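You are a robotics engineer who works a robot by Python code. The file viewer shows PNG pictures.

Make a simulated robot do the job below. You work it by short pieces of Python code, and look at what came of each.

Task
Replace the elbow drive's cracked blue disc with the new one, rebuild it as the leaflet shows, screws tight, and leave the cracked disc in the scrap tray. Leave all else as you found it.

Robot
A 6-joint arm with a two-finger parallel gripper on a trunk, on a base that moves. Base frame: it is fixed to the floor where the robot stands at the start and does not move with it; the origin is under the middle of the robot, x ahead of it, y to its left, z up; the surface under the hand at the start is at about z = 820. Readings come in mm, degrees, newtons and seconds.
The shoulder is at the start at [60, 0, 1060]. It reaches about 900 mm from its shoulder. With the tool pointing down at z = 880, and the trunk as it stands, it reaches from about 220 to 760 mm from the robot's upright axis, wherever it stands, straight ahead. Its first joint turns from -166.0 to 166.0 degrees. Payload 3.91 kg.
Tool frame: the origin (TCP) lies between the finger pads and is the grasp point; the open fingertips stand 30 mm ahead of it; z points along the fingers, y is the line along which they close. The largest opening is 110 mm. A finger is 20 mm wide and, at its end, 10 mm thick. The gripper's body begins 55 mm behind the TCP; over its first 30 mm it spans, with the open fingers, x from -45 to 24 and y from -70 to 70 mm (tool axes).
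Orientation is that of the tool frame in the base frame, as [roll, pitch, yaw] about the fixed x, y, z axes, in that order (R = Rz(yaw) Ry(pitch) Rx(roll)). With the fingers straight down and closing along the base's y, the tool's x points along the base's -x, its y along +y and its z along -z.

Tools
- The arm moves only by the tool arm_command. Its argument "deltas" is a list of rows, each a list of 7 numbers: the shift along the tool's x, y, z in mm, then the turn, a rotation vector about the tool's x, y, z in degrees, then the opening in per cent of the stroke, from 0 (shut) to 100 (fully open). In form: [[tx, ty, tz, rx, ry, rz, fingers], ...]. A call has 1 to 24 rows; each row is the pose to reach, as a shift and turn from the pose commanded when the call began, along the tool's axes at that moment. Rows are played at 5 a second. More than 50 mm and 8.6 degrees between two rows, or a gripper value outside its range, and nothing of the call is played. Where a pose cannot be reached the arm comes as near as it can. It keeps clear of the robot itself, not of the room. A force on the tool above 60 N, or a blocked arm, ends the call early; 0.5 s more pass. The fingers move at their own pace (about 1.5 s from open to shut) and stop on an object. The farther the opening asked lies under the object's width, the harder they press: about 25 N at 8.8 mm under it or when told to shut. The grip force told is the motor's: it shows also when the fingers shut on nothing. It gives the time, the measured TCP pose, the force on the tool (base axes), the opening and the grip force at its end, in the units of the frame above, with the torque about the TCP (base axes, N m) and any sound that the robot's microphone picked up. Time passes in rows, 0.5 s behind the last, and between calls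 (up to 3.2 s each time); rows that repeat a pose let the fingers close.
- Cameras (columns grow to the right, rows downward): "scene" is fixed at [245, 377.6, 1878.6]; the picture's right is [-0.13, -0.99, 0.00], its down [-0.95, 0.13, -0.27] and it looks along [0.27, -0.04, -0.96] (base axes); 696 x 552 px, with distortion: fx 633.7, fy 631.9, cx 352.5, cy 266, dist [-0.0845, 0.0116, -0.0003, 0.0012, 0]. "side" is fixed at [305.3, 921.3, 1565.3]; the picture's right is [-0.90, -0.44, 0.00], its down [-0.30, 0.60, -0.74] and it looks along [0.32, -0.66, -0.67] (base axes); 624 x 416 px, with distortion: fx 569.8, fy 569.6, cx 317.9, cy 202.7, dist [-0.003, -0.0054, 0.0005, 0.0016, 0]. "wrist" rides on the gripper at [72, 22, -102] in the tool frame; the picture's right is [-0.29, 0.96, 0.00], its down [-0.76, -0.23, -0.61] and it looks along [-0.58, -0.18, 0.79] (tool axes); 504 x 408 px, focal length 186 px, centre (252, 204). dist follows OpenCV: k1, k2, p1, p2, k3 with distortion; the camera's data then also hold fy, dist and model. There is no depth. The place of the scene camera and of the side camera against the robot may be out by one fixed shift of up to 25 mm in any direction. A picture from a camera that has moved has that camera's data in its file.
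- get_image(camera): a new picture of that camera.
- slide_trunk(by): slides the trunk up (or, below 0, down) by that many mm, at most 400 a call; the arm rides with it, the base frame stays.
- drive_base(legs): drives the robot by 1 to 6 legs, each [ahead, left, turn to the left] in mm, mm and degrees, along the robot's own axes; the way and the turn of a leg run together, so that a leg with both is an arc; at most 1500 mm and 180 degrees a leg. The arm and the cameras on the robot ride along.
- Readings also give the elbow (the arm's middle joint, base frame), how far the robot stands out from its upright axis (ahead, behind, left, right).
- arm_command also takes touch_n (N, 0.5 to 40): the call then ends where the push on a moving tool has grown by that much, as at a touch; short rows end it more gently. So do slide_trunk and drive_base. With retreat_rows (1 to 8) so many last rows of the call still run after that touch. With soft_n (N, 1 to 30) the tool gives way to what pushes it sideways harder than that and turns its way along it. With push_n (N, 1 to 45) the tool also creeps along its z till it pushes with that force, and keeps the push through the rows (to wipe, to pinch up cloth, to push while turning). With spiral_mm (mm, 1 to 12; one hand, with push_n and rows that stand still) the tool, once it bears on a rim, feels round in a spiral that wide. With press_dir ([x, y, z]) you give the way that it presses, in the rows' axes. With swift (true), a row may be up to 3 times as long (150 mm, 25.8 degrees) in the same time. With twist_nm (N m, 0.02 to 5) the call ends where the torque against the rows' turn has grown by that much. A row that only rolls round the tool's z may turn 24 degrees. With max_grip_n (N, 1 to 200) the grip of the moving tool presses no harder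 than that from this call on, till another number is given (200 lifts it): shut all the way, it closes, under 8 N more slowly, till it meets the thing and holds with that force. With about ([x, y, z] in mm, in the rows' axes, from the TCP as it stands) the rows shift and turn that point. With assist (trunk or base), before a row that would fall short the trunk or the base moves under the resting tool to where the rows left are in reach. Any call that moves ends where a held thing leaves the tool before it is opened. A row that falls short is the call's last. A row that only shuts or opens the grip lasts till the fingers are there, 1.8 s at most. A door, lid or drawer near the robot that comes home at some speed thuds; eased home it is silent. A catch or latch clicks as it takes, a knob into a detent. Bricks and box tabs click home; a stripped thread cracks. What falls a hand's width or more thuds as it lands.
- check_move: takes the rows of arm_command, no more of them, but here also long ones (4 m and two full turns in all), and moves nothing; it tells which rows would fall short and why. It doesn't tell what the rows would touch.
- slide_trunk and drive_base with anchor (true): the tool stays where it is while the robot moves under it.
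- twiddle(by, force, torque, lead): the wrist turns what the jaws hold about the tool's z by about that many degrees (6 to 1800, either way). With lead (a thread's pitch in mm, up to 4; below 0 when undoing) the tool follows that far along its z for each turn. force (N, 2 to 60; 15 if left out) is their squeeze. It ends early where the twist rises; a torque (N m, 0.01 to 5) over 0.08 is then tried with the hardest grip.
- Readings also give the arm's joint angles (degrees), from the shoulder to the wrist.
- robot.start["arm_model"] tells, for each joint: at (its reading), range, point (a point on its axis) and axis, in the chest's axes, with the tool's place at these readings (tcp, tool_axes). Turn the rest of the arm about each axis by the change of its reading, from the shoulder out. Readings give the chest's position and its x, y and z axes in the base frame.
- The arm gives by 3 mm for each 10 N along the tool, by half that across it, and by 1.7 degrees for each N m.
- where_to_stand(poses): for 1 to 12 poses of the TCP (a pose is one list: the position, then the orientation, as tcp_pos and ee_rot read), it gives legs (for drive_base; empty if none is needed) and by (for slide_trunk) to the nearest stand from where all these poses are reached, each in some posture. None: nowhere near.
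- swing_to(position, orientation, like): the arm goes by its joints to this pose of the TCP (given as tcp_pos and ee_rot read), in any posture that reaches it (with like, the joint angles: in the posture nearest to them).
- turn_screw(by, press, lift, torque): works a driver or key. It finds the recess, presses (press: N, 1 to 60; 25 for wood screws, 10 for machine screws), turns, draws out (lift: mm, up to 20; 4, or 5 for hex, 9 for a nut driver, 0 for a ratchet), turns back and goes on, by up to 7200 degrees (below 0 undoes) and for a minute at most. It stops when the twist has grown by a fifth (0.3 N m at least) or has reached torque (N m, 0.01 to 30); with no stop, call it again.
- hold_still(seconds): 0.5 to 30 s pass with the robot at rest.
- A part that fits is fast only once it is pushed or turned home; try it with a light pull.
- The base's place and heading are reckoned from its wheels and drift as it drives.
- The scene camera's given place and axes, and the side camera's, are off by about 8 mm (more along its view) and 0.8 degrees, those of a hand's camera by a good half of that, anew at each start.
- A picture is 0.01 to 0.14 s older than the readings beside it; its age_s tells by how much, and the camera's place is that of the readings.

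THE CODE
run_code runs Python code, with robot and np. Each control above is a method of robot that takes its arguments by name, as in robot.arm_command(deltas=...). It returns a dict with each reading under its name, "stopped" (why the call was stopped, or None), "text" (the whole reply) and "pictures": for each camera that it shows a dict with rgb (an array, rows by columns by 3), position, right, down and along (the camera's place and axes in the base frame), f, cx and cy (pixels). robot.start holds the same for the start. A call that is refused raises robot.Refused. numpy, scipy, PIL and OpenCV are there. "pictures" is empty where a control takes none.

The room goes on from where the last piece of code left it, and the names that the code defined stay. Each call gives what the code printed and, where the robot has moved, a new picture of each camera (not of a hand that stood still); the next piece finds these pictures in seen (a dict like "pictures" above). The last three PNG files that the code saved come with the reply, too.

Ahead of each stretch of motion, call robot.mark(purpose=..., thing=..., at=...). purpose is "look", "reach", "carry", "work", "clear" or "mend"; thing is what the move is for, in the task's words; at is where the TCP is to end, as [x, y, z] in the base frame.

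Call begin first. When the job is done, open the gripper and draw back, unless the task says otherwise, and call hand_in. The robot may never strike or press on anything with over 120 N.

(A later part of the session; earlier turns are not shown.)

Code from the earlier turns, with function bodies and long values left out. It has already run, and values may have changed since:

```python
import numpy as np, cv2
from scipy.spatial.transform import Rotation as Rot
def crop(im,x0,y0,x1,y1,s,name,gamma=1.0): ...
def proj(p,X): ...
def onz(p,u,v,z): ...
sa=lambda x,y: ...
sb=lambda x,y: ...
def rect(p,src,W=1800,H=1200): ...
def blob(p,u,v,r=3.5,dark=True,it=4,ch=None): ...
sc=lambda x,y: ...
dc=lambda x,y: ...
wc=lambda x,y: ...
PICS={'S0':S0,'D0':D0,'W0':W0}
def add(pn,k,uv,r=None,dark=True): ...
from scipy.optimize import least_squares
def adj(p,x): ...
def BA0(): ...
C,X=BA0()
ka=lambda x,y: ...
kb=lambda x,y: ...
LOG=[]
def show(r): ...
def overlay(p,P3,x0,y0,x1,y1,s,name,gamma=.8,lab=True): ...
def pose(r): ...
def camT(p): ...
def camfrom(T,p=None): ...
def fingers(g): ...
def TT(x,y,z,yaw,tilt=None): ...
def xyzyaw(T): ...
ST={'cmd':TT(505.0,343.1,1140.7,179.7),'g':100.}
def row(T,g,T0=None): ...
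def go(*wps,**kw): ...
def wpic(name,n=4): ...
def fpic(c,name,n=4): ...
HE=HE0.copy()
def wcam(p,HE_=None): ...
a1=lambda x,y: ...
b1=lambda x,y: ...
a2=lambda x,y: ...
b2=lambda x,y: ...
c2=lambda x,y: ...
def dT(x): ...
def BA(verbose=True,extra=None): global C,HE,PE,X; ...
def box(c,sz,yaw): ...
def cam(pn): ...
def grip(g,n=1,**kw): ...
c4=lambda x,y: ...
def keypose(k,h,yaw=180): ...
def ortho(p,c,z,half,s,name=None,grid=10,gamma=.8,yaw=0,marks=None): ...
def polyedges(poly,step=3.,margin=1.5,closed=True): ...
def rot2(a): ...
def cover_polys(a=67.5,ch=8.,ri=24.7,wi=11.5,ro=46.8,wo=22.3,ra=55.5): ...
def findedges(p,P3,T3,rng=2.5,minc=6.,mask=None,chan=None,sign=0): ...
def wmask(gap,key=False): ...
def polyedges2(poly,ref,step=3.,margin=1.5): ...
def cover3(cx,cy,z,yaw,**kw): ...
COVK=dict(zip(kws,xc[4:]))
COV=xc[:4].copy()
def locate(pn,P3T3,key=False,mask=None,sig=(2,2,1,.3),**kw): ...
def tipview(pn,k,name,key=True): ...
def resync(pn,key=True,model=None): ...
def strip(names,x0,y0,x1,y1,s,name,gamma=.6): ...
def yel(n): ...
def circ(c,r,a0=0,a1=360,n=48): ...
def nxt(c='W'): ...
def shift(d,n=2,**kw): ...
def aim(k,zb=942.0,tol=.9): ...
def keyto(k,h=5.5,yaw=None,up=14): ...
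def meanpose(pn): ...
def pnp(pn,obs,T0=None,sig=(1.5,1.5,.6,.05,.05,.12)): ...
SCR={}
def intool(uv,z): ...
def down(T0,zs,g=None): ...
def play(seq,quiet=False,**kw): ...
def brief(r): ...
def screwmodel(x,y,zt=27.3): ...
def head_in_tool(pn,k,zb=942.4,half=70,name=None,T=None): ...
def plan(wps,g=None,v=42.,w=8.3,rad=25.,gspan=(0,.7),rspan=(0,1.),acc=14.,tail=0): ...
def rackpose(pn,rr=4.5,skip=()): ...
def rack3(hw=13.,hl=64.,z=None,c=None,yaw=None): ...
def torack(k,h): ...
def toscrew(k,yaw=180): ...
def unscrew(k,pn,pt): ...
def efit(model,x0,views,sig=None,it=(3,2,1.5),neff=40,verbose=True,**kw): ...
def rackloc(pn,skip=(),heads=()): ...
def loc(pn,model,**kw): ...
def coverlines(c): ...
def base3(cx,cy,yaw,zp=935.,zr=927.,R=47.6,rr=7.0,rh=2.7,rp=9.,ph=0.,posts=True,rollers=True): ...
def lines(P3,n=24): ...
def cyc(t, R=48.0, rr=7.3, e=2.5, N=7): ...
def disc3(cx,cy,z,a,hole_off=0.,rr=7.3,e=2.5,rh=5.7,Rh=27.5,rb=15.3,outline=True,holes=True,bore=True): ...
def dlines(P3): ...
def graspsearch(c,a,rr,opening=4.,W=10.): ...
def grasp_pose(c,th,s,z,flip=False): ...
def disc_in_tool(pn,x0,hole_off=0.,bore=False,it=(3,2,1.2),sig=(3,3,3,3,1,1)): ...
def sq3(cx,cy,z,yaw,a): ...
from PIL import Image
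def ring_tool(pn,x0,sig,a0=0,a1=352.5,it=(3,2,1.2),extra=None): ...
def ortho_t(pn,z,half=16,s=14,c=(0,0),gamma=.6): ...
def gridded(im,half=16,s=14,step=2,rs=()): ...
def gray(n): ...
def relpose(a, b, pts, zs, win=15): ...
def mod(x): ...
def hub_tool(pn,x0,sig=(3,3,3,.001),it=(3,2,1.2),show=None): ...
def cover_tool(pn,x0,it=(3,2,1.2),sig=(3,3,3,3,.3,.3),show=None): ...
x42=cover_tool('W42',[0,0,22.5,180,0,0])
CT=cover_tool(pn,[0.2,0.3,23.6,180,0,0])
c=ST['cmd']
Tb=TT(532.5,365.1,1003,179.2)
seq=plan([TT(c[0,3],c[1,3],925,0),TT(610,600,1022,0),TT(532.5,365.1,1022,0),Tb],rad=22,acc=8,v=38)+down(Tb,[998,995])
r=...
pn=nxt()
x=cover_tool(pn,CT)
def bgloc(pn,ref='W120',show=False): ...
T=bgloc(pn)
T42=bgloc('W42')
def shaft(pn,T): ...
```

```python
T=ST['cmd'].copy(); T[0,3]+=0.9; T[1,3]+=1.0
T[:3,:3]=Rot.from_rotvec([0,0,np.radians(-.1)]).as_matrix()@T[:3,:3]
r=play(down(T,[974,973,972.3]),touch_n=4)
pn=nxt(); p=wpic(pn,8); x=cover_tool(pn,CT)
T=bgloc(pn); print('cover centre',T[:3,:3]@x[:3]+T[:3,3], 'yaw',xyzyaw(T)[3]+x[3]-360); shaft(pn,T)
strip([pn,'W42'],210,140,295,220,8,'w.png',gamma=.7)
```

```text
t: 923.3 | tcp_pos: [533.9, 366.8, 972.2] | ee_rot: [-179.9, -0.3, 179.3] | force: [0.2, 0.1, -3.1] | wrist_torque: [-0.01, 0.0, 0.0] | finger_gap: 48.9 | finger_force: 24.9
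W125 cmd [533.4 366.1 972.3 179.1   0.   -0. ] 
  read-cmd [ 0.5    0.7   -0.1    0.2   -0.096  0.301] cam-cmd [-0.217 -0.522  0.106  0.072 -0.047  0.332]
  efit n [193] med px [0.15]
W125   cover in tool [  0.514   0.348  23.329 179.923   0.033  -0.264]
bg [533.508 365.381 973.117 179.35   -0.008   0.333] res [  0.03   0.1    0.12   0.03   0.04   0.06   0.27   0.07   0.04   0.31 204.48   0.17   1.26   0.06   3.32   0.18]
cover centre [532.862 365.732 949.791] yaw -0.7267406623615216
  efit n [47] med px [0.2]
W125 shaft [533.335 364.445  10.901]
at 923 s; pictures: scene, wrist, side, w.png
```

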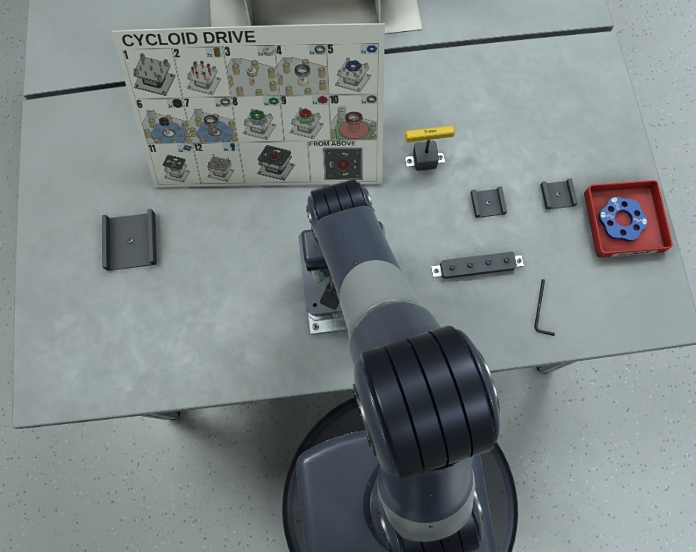

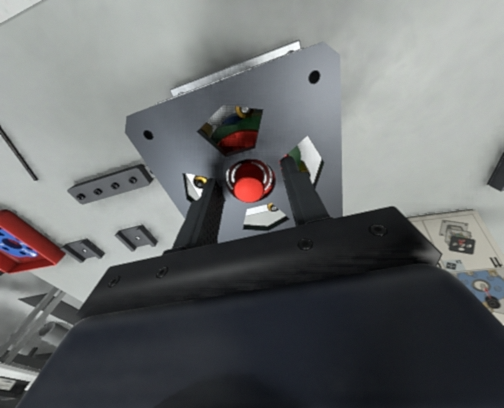

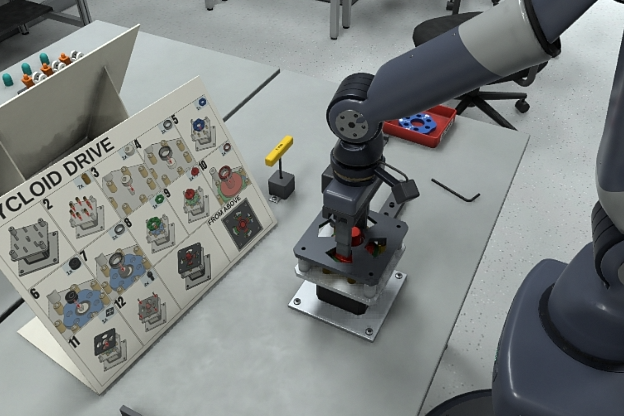

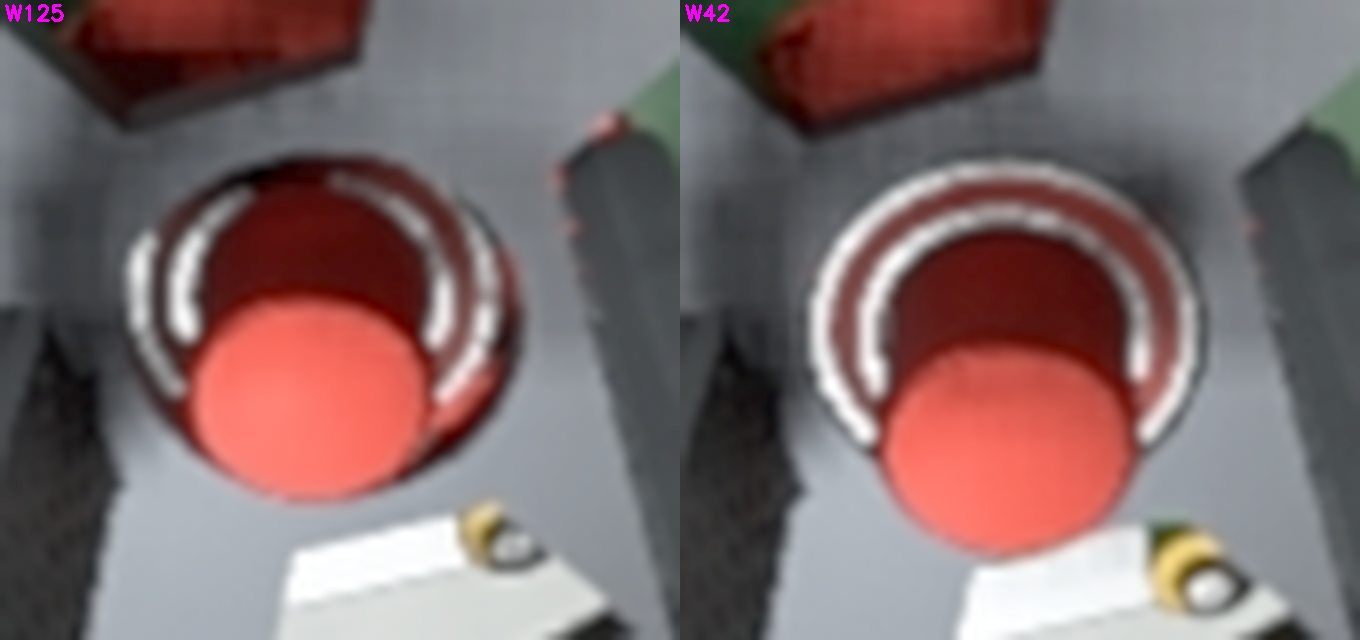

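```python
T=ST['cmd'].copy(); T[0,3]+=0.1; T[1,3]-=1.0
r=play(down(T,[972.1,971.7,971,970.2,969.2,968,967,966,965,964,963,962]),touch_n=4)
pn=nxt(); p=wpic(pn,8); x=cover_tool(pn,CT)
T=bgloc(pn); print('cover centre',T[:3,:3]@x[:3]+T[:3,3], 'yaw',xyzyaw(T)[3]+x[3]-360); shaft(pn,T)
strip([pn,'W42'],110,30,360,260,3,'w.png',gamma=.7)
```

```text
t: 926.2 | tcp_pos: [533.2, 367.4, 964.7] | ee_rot: [180.0, -0.3, 179.3] | force: [-0.8, 0.0, -2.8] | wrist_torque: [0.09, 0.05, -0.01] | finger_gap: 48.9 | finger_force: 24.6 | stopped in row 12: the force on the tool changed by as much as was asked; the commanded pose now lies on the row's line, as far along as the tool got
W126 cmd [533.5 365.1 964.7 179.1   0.   -0. ] 
  read-cmd [-0.3    2.3    0.     0.2    0.004  0.3  ] cam-cmd [-0.13   0.581  0.696  0.049 -0.029  0.333]
  efit n [187] med px [0.12]
W126   cover in tool [  0.516   0.315  23.215 179.897  -0.036  -0.407]
bg [533.62  364.765 965.038 179.317  -0.041   0.38 ] res [  0.09   0.1    0.19   0.06   0.07   0.03   0.21   0.2    0.09   0.15 199.76   0.04  26.34   1.1    2.25   0.04]
cover centre [532.954 365.07  941.827] yaw -0.7857584459387681
  efit n [47] med px [0.37]
W126 shaft [533.214 364.234  11.092]
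at 926 s; pictures: scene, wrist, side, w.png
```

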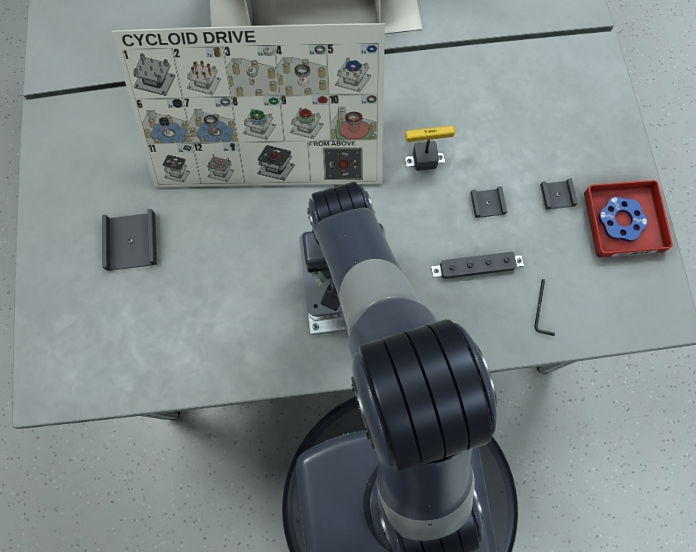

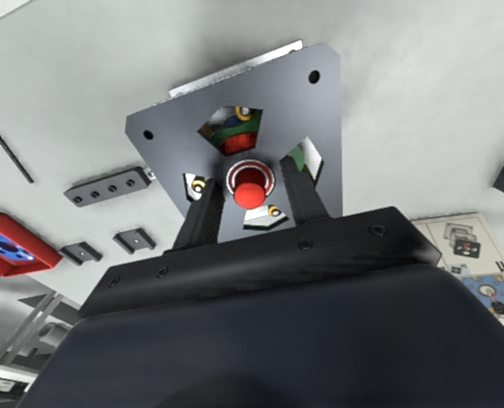

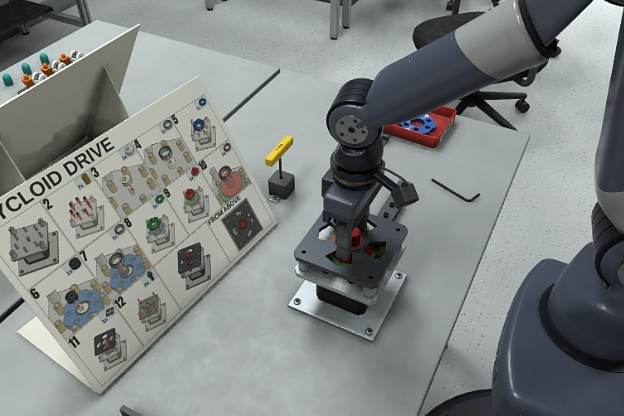

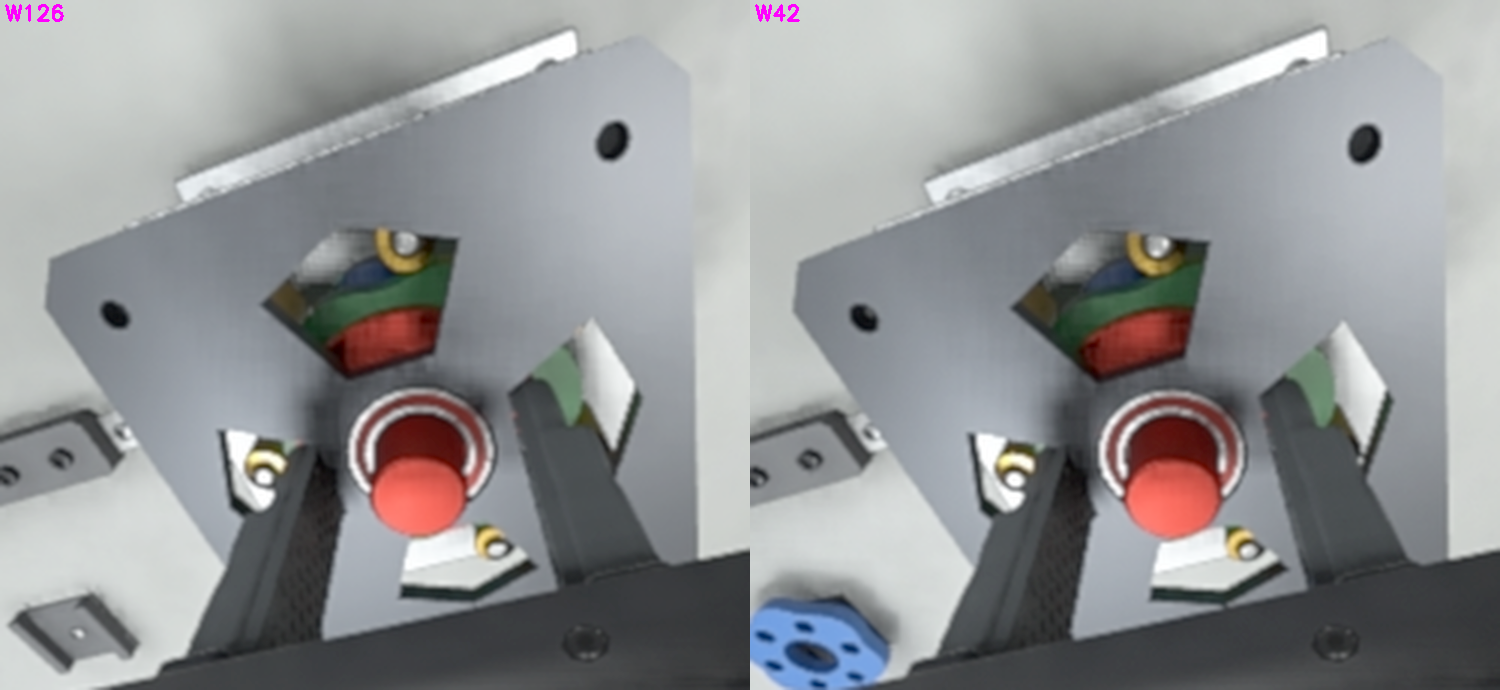

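```python
import types
fs=[k for k,v in globals().items() if isinstance(v,types.FunctionType)]
print(fs)
print(SCR); print({k:np.round(X[k],2) for k in X if k[0] in 'rs'})
print([(k,round(PICS[k].get('gap',-1),1),np.round(xyzyaw(PICS[k]['cmd'])[:4],1).tolist()) for k in PICS if k[0]=='W' and 'cmd' in PICS[k] and 20<int(k[1:].split('_')[0] if k[1:].isdigit() else 0)<43])
```

```text
['crop', 'getimg', 'avgimg', 'ray', 'proj', 'onz', 'tri', 'c2p', 'sa', 'sb', 'rect', 'blob', 'sc', 'dc', 'wc', 'add', 'least_squares', 'adj', 'BA0', 'ka', 'kb', 'show', 'overlay', 'pose', 'camT', 'camfrom', 'fingers', 'TT', 'xyzyaw', 'row', 'plan', 'brief', 'play', 'go', 'wpic', 'fpic', 'wcam', 'a1', 'b1', 'a2', 'b2', 'c2', 'dT', 'BA', 'box', 'cam', 'grip', 'c4', 'keypose', 'ortho', 'map_coordinates', 'gaussian_filter', 'polyedges', 'rot2', 'cover_polys', 'findedges', 'wmask', 'cover3', 'efit', 'polyedges2', 'locate', 'keyto', 'tipview', 'resync', 'strip', 'yel', 'circ', 'head_in_tool', 'nxt', 'shift', 'aim', 'meanpose', 'pnp', 'intool', 'screwmodel', 'down', 'rackpose', 'toscrew', 'unscrew', 'rack3', 'rackloc', 'torack', 'loc', 'coverlines', 'base3', 'lines', 'cyc', 'disc3', 'dlines', 'graspsearch', 'grasp_pose', 'disc_in_tool', 'sq3', 'm', 'mdl', 'ring_tool', 'ortho_t', 'gridded', 'gray', 'relpose', 'mod', 'hub_tool', 'cover_tool', 'bgloc', 'shaft']
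{'sFR': array([585.079, 310.079]), 'sFL': array([586.969, 417.543]), 'sNL': array([479.505, 419.433]), 'sNR': array([477.615, 311.969])}
{'r0': array([539.71, 183.27, 835.53]), 'r1': array([539.22, 151.43, 835.53]), 'r2': array([538.82, 119.41, 835.5 ]), 'r3': array([538.43,  87.49, 835.51]), 'rb1': array([537.13,  61.38, 824.84]), 'rest': array([651.84, -36.91, 823.25]), 'sFL': array([586.92, 417.72, 944.36]), 'sFR': array([584.66, 310.48, 944.41]), 'sNL': array([479.13, 419.25, 944.3 ]), 'sNR': array([477.58, 312.1 , 944.29]), 'rb0': array([539.91, 209.05, 823.99])}
[('W21', 15.9, [586.4, 310.2, 975.9, 331.1]), ('W23', 8.5, [585.9, 310.6, 983.5, 331.3]), ('W24', 8.5, [539.7, 183.3, 890.0, 180.0]), ('W26', 8.5, [541.0, 183.9, 879.6, 180.4]), ('W27', 8.5, [540.4, 183.6, 879.8, 180.5]), ('W28', 8.5, [540.5, 183.8, 868.5, 180.4]), ('W29', 22.7, [477.6, 312.0, 979.0, 180.0]), ('W30', 8.5, [477.9, 312.9, 981.3, 331.3]), ('W31', 8.5, [539.2, 151.4, 883.0, 180.0]), ('W32', 8.5, [538.8, 152.5, 868.6, 180.0]), ('W33', 22.6, [479.5, 419.4, 979.0, 180.0]), ('W34', 8.4, [478.6, 420.6, 983.4, 351.0]), ('W35', 8.4, [538.8, 119.4, 883.0, 180.0]), ('W36', 8.4, [537.2, 118.8, 868.6, 180.0]), ('W37', 22.9, [587.0, 417.5, 979.0, 180.0]), ('W38', 8.2, [588.5, 419.7, 986.4, 340.8]), ('W39', 8.2, [538.4, 87.5, 883.0, 180.0]), ('W40', 8.2, [538.2, 87.6, 870.0, 180.0]), ('W41', 60.1, [532.3, 364.8, 978.0, 179.0]), ('W42', 48.8, [532.4, 364.7, 964.4, 179.0])]
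at 926 s; pictures: none, as the robot has not moved
```

```python
for l in LOG:
    t=l['text']
    if 'rolled' in t or 'stroke' in t or 'turned' in t:
        print(' | '.join(x[:220] for x in t.split('\n') if not x.startswith(('joint','elbow','trunk','robot x','stands','chest','wrist_t','finger_force','mean'))))
strip(['W28','W31','W39','W30'],215,135,290,215,5,'w.png',gamma=.55)
```

```text
t: 48.9 | tcp_pos: [586.2, 312.1, 1049.0] | ee_rot: [-179.9, 0.0, 140.1] | force: [0.0, 1.1, 1.0] | finger_gap: 15.2 | turned: -179.0
t: 113.5 | tcp_pos: [589.8, 419.5, 1050.1] | ee_rot: [179.7, -1.3, 152.3] | force: [0.8, 0.1, 1.1] | finger_gap: 15.2 | turned: 0.0 | stopped: the bit has found no recess
t: 159.6 | tcp_pos: [480.0, 420.2, 1049.0] | ee_rot: [-179.8, -0.1, -47.5] | force: [-0.5, 0.1, -0.9] | finger_gap: 15.2 | turned: -179.0
t: 207.7 | tcp_pos: [478.1, 312.1, 1049.7] | ee_rot: [179.7, -0.1, -71.3] | force: [0.1, -0.4, -0.2] | finger_gap: 15.2 | turned: -179.0
t: 245.6 | tcp_pos: [586.6, 417.9, 1048.1] | ee_rot: [179.8, 0.3, -152.5] | force: [0.8, 1.3, 0.2] | finger_gap: 15.2 | turned: -179.0
t: 324.4 | tcp_pos: [586.6, 310.7, 975.3] | ee_rot: [179.6, -0.2, -28.9] | force: [-0.5, 0.0, 0.2] | finger_gap: 15.9 | fingers rolled: -1050.0 | strokes: 7
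t: 373.0 | tcp_pos: [585.9, 310.6, 983.5] | ee_rot: [179.7, -0.2, -28.7] | force: [0.2, -0.1, -0.9] | finger_gap: 8.5 | fingers rolled: -720.0 | strokes: 5 | stopped: it has come off its thread and is still held
t: 453.6 | tcp_pos: [478.4, 311.1, 975.1] | ee_rot: [-179.8, 1.0, -28.9] | force: [0.0, -0.2, 0.0] | finger_gap: 16.7 | fingers rolled: -1050.0 | strokes: 7
t: 491.1 | tcp_pos: [477.9, 312.9, 981.3] | ee_rot: [179.9, 1.0, -28.7] | force: [-0.4, 0.9, 0.1] | finger_gap: 8.5 | fingers rolled: -540.0 | strokes: 4 | stopped: it has come off its thread and is still held
t: 571.3 | tcp_pos: [479.9, 419.6, 976.5] | ee_rot: [179.7, 0.5, -9.1] | force: [-0.2, 0.0, -0.2] | finger_gap: 16.9 | fingers rolled: -1070.0 | strokes: 7
t: 610.5 | tcp_pos: [478.6, 421.5, 983.5] | ee_rot: [179.6, 0.1, -9.0] | force: [0.4, 0.1, 0.6] | finger_gap: 8.4 | fingers rolled: -540.0 | strokes: 4 | stopped: it has come off its thread and is still held
t: 688.5 | tcp_pos: [586.9, 418.1, 978.2] | ee_rot: [-179.7, -0.7, -19.5] | force: [-0.8, 0.1, 0.2] | finger_gap: 15.9 | fingers rolled: -1060.0 | strokes: 7
t: 737.6 | tcp_pos: [588.5, 419.7, 986.4] | ee_rot: [-179.4, -0.1, -19.2] | force: [-0.9, -1.0, 0.0] | finger_gap: 8.2 | fingers rolled: -720.0 | strokes: 5 | stopped: it has come off its thread and is still held
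at 926 s; pictures: w.png
```

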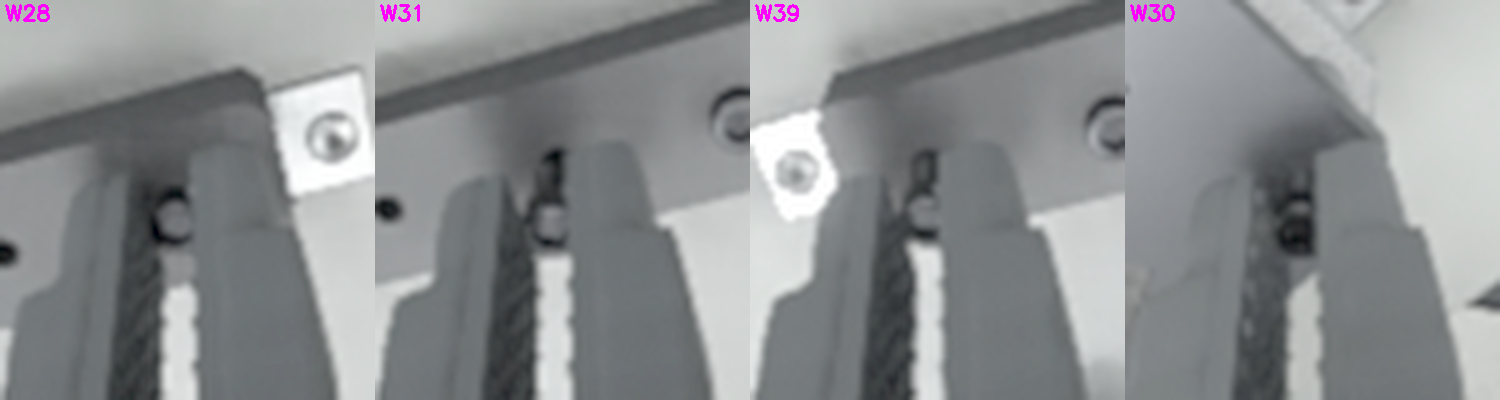

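```python
robot.mark(purpose="clear", thing="cover", at=[533.5,365.1,1005])
r=grip(52,quiet=True); print(r['finger_gap'])
c=ST['cmd']
robot.mark(purpose="reach", thing="first cover screw in the rack", at=[*X['r0'][:2],866.5])
Tr=TT(*X['r0'][:2],888,180)
seq=plan([TT(c[0,3],c[1,3],1020,0),TT(538,235,1005,0),TT(*X['r0'][:2],945,0),Tr],rad=20,acc=9,g=19,gspan=(.2,.7))
seq+=down(Tr,[881,877,875],g=19)
r=play(seq)
pn=nxt(); p=wpic(pn,8)
pt=head_in_tool(pn,'r0',zb=835.5,name='a.png')
T=rackloc(pn,heads=('r0','r1','r2','r3')); print(xyzyaw(T)); pt2=head_in_tool(pn,'r0',zb=835.5,name='a.png',T=T); print((np.linalg.inv(T)@np.r_[X['r0'],1])[:3])
```

```text
56.8
t: 930.5 | tcp_pos: [539.6, 185.3, 874.3] | ee_rot: [179.9, 0.0, -179.9] | force: [0.5, 0.2, -0.6] | wrist_torque: [-0.01, 0.01, 0.01] | finger_gap: 21.0 | finger_force: 0.0
W127 cmd [539.713 183.269 875.    180.      0.     -0.   ] 
  read-cmd [-0.113  2.031 -0.7    0.1    0.1    0.   ] cam-cmd [ 0.399  0.93   0.815  0.088  0.106 -0.044]
  efit n [21] med px [0.12]
W127 r0 head in tool [ 1.354 -0.745 37.037] z used 875.04
  efit n [143] med px [0.13]
  located W127 offset [ 0.24  -0.508  0.031  0.078]
[540.096 184.241 875.07  180.272   0.103  -0.022]
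  efit n [21] med px [0.12]
W127 r0 head in tool [ 1.34  -0.756 37.068] z used 875.07
[ 0.403 -1.041 39.537]
at 930 s; pictures: scene, wrist, side, a.png
```

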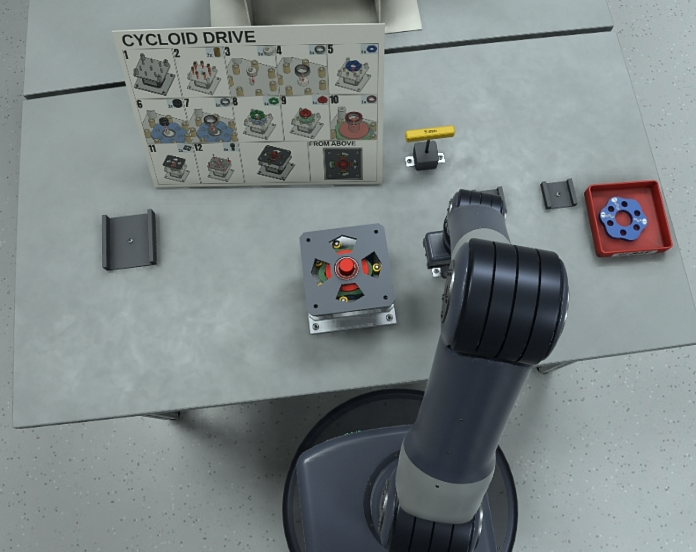

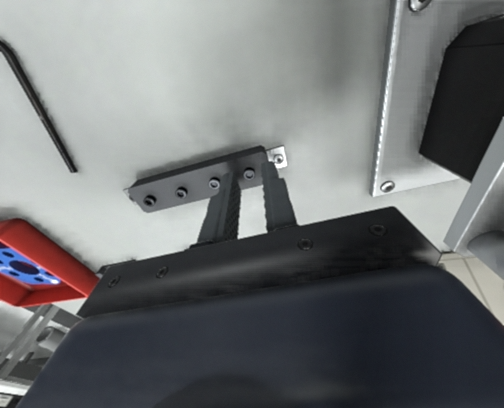

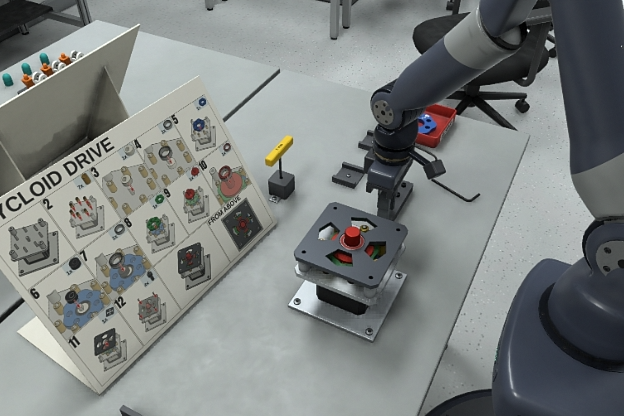

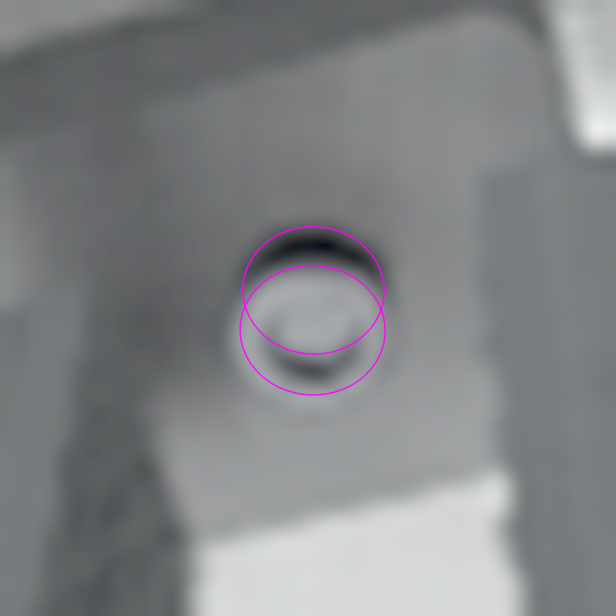

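```python
T=ST['cmd'].copy(); T[0,3]-=0.5; T[1,3]-=0.6
r=play(down(T,[871,868,866.8]),quiet=True); print(r['tcp_pos'],r['force'])
pn=nxt(); p=wpic(pn,8); T=rackloc(pn,skip=('r0',),heads=('r1','r2','r3')); print(xyzyaw(T),(np.linalg.inv(T)@np.r_[X['r0'],1])[:3]); pa=pn
r=grip(0)
pn=nxt(); p=wpic(pn,8); T=rackloc(pn,skip=('r0',),heads=('r1','r2','r3')); SIT=(np.linalg.inv(T)@np.r_[X['r0'],1])[:3]; print(xyzyaw(T),SIT)
strip([pa,pn,'W28'],225,145,280,205,8,'w.png',gamma=.55)
```

```text
[538.6, 183.2, 866.2] [-0.2, -0.6, 0.6]
W128 cmd [539.213 182.669 866.8   180.      0.     -0.   ] 
  read-cmd [-0.613  0.531 -0.6    0.1    0.1    0.   ] cam-cmd [-1.645 -0.869 -1.003  0.003  0.054 -0.093]
  efit n [131] med px [0.11]
  located W128 offset [ 1.858  0.685 -0.023  0.117]
[539.942 183.185 866.242 180.269   0.077  -0.046] [ 0.254  0.044 30.712]
t: 932.1 | tcp_pos: [538.0, 182.8, 867.0] | ee_rot: [179.9, 0.0, -179.9] | force: [0.7, 1.0, 0.6] | mean force: [-0.24, 0.42, 0.49] | wrist_torque: [0.03, -0.03, -0.04] | finger_gap: 8.5 | finger_force: 24.6
W129 cmd [539.213 182.669 866.8   180.      0.     -0.   ] 
  read-cmd [-1.213  0.131  0.2    0.1    0.1    0.   ] cam-cmd [-0.856 -0.605  0.454  0.007  0.143 -0.086]
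  efit n [130] med px [0.16]
  located W129 offset [ 1.707  0.479 -0.552  0.06 ]
[539.885 182.911 866.466 180.214   0.122  -0.043] [ 0.195  0.293 30.936]
at 932 s; pictures: scene, wrist, side, w.png
```

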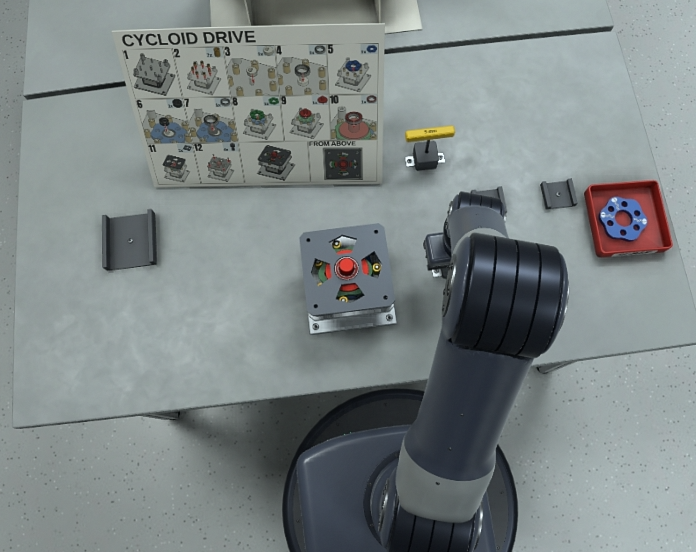

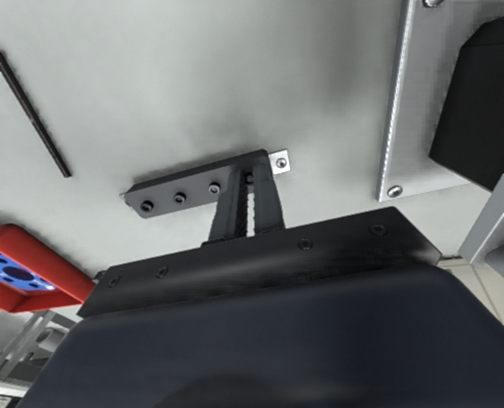

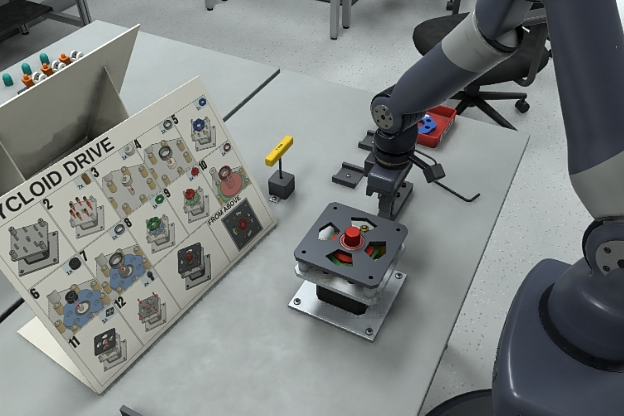

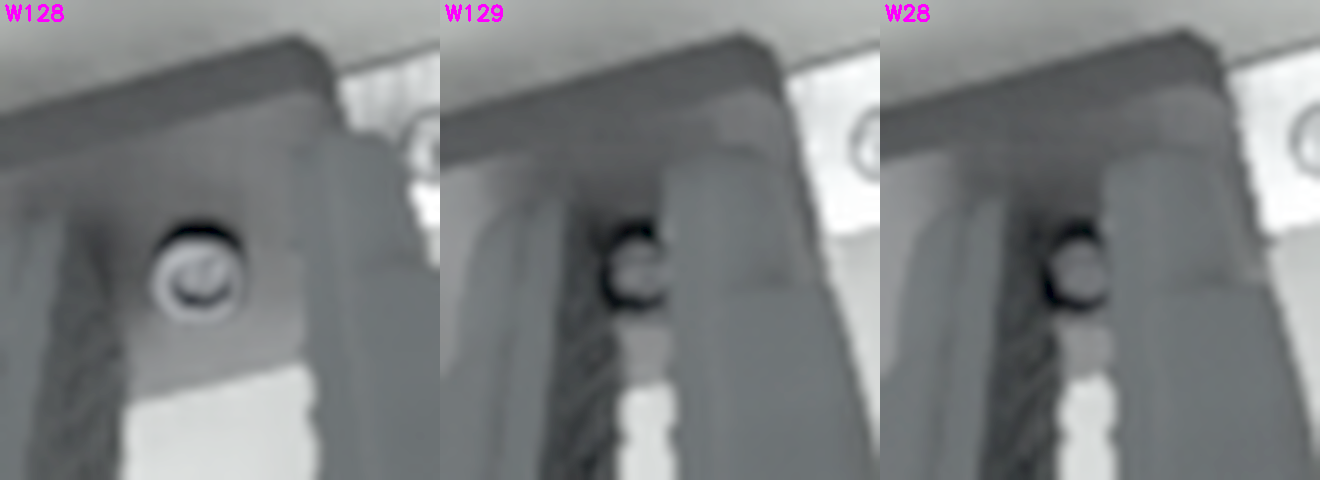

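```python
def tohole(k,yaw=180):
    robot.mark(purpose='carry',thing='cover screw into its hole',at=[*SCR[k],978])
    c=ST['cmd']; zc=1008 if k in('sNR','sFR') else 1024
    tgt=SCR[k]-TT(0,0,0,yaw)[:2,:2]@SIT[:2]+OFF.get(k,np.zeros(2))
    Tb=TT(*tgt,1000,yaw)
    seq=plan([TT(c[0,3],c[1,3],925,0),TT(tgt[0]*.7+c[0,3]*.3,250,zc,0),TT(*tgt,zc,0),Tb],rad=18,acc=9)+down(Tb,[995,991.5,989,988])
    r=play(seq); return holecheck(k)
def holecheck(k):
    pn=nxt(); p=wpic(pn,8); T=loc(pn,cover3(*COV,**COVK),it=(4,3,2,1.5,1))
    tip=(T@np.r_[SIT[:2],SIT[2]+12,1])[:3]; print('tip',tip,'hole minus tip',SCR[k]-tip[:2])
    q=cam(pn); overlay(q,{'h':circ([*SCR[k],942],2.75,0,360,33)[0],'e':circ(tip,2.5,0,360,33)[0]},230,148,272,196,12,'a.png',.55)
    crop(p['rgb'],230,148,272,196,12,'b.png',gamma=.55)
    Image.fromarray(np.hstack([np.array(Image.open('a.png')),np.array(Image.open('b.png'))])).save('b.png')
    return SCR[k]-tip[:2],tip
OFF={}
e,tip=tohole('sFR')
```

```text
t: 935.4 | tcp_pos: [586.1, 308.3, 987.2] | ee_rot: [179.9, 0.0, -179.9] | force: [-0.1, -0.2, 0.1] | wrist_torque: [0.02, 0.02, 0.01] | finger_gap: 8.5 | finger_force: 24.5
W130 cmd [585.273 309.786 988.    180.      0.     -0.   ] 
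  read-cmd [ 0.827 -1.486 -0.8    0.1    0.1    0.   ] cam-cmd [-1.676  0.507 -0.343  0.073  0.057  0.017]
  efit n [224] med px [0.1]
  located W130 offset [-0.858  0.392  0.114 -0.164]
  actual [583.991 309.688 987.542 180.023   0.078   0.009] minus cmd [-1.283 -0.098 -0.458  0.023  0.078  0.009]
tip [583.789 310.04  944.607] hole minus tip [1.289 0.039]
at 935 s; pictures: scene, wrist, side, a.png, b.png
```

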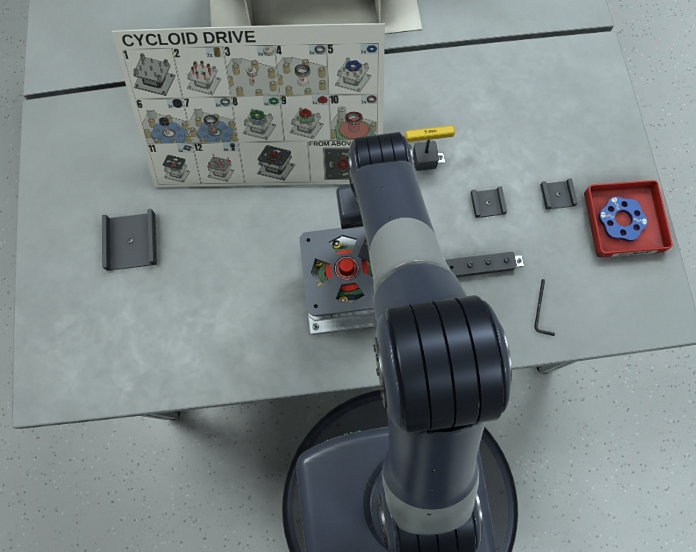

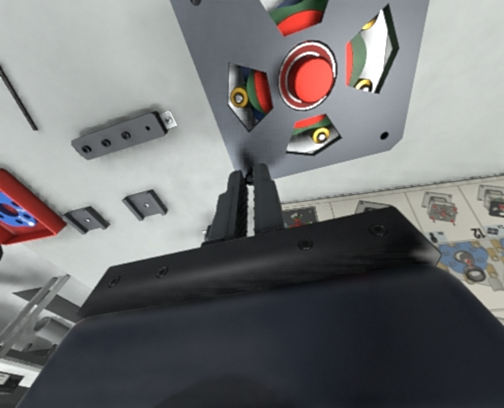

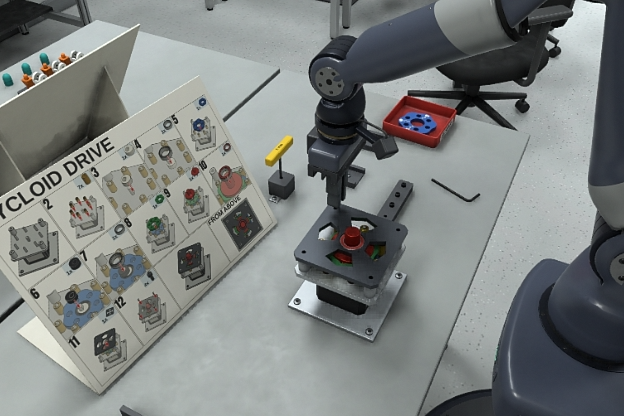

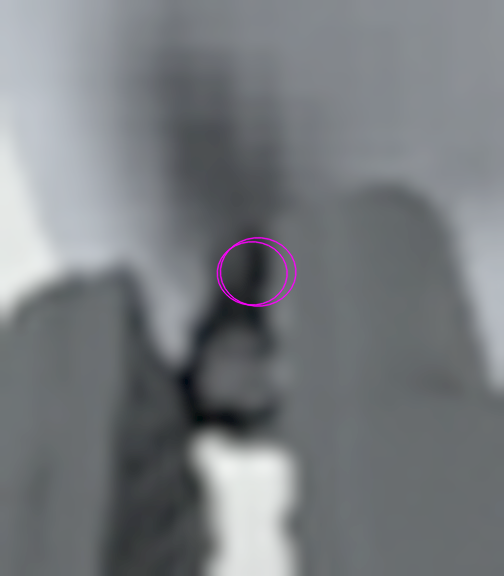

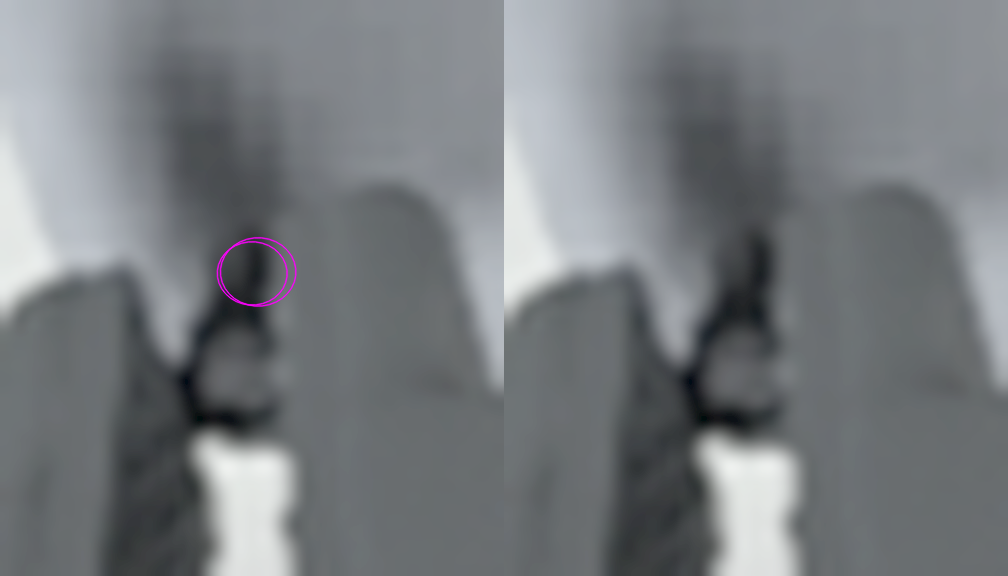

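```python
pn='W130'; q=cam(pn)
xx=efit(lambda x:circ([x[0],x[1],942],x[2],0,345,24),[*SCR['sFL'],3.],[(q,None)],sig=(2,2,1),it=(2,1.2)); print('FL hole',xx,SCR['sFL'])
T=ST['cmd'].copy(); T[0,3]+=0.8
r=play(down(T,[987.6,987,986.2,985.4,984.5,983.3,982,980.7,979.5,978.3,977.2,976,975]),touch_n=3)
e,tip=holecheck('sFR')
```

```text
efit n [24] med px [0.04]
FL hole [587.005 417.693   2.788] [586.969 417.543]
t: 938.2 | tcp_pos: [584.9, 309.3, 977.5] | ee_rot: [179.8, -0.1, -179.9] | force: [-2.1, 1.8, -0.4] | wrist_torque: [0.1, 0.07, -0.04] | finger_gap: 8.5 | finger_force: 24.7 | stopped in row 12: the force on the tool changed by as much as was asked; the commanded pose now lies on the row's line, as far along as the tool got
W131 cmd [586.073 309.786 977.5   180.      0.     -0.   ] 
  read-cmd [-1.173 -0.486  0.     0.1    0.2    0.1  ] cam-cmd [-0.421 -0.19   0.532 -0.06   0.208  0.07 ]
  efit n [216] med px [0.11]
  located W131 offset [0.207 0.62  0.215 0.105]
  actual [585.483 310.068 977.981 180.225   0.204   0.086] minus cmd [-0.59   0.282  0.481  0.225  0.204  0.086]
tip [585.223 310.513 935.046] hole minus tip [-0.145 -0.434]
at 938 s; pictures: scene, wrist, side, a.png, b.png
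```

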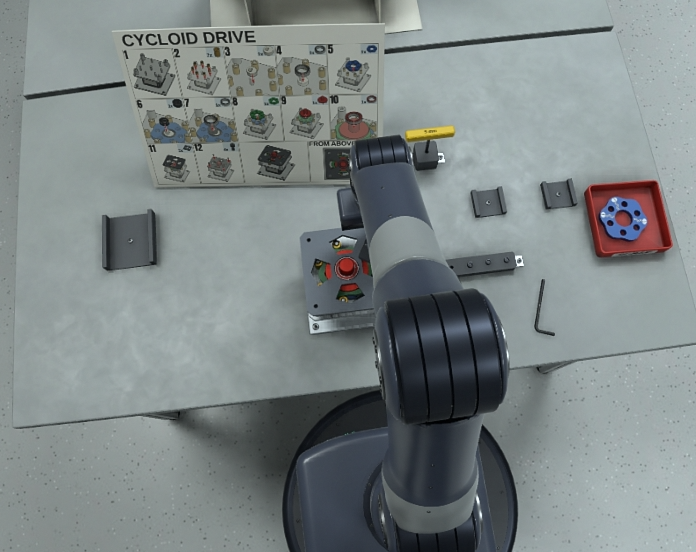

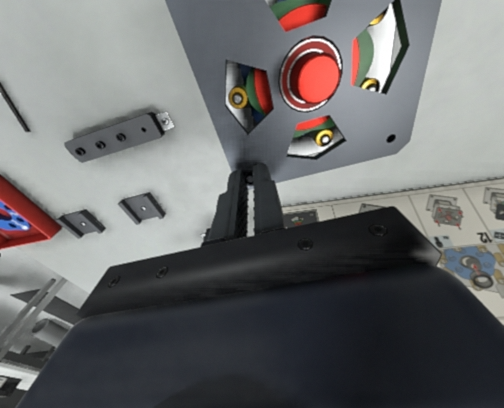

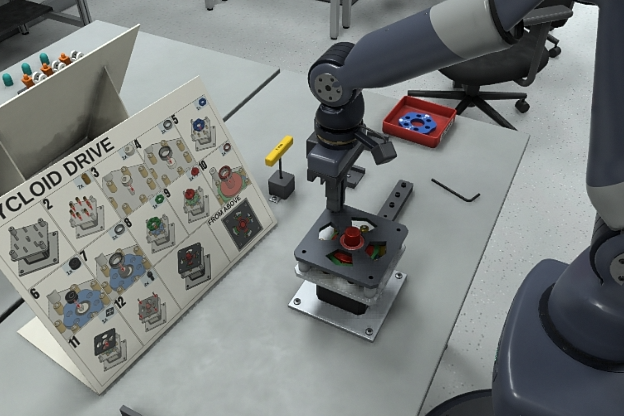

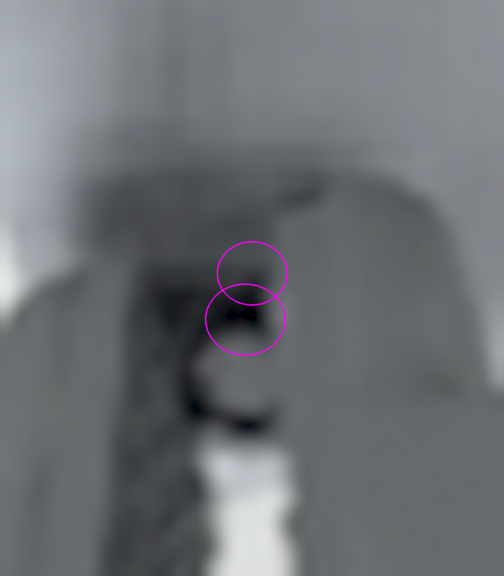

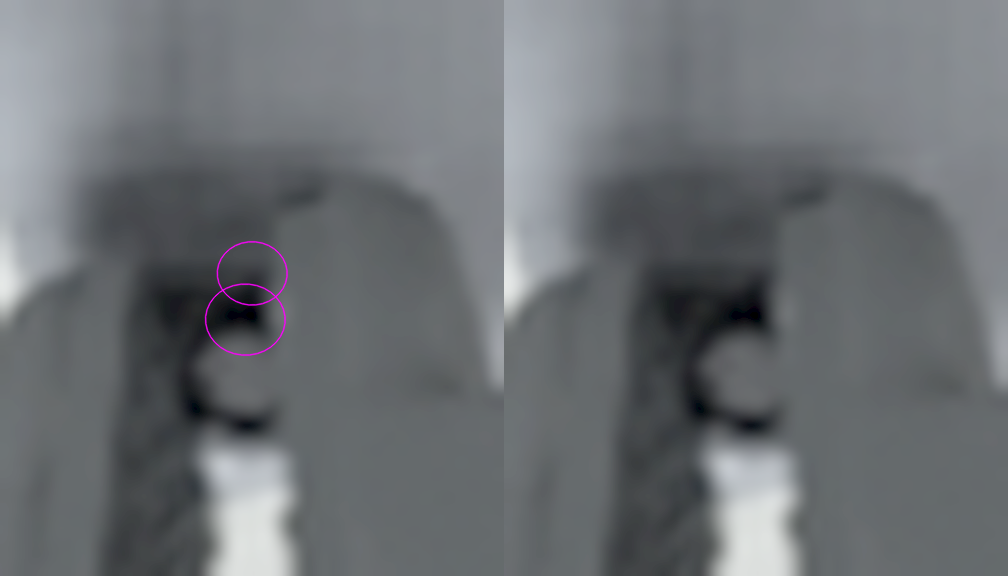

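```python
robot.mark(purpose='work',thing='screw the cover screw in',at=[*SCR['sFR'],973])
r=robot.twiddle(by=1800,force=20,lead=.8); brief(r)
ST['cmd']=pose(r); pn=nxt(); p=wpic(pn,8)
crop(p['rgb'],215,135,290,215,9,'b.png',gamma=.55)
d=fpic('side',nxt('D'),8); crop(d['rgb'],305,175,375,235,12,'d.png',gamma=.6)
```

```text
t: 1000.0 | tcp_pos: [586.5, 311.8, 976.3] | ee_rot: [-179.6, 0.6, 29.1] | force: [-0.6, 1.0, 0.4] | mean force: [0.15, -0.38, -0.42] | wrist_torque: [-0.01, 0.0, 0.03] | finger_gap: 15.6 | finger_force: 0.1 | fingers rolled: 1230.0 | strokes: 8
W132 cmd [586.5   311.8   976.3    29.1     0.058   0.719] 
  read-cmd [0. 0. 0. 0. 0. 0.] cam-cmd [-0.935 -0.409 -0.306 -0.173  0.088  0.001]
at 1000 s; pictures: scene, wrist, side, b.png, d.png
```

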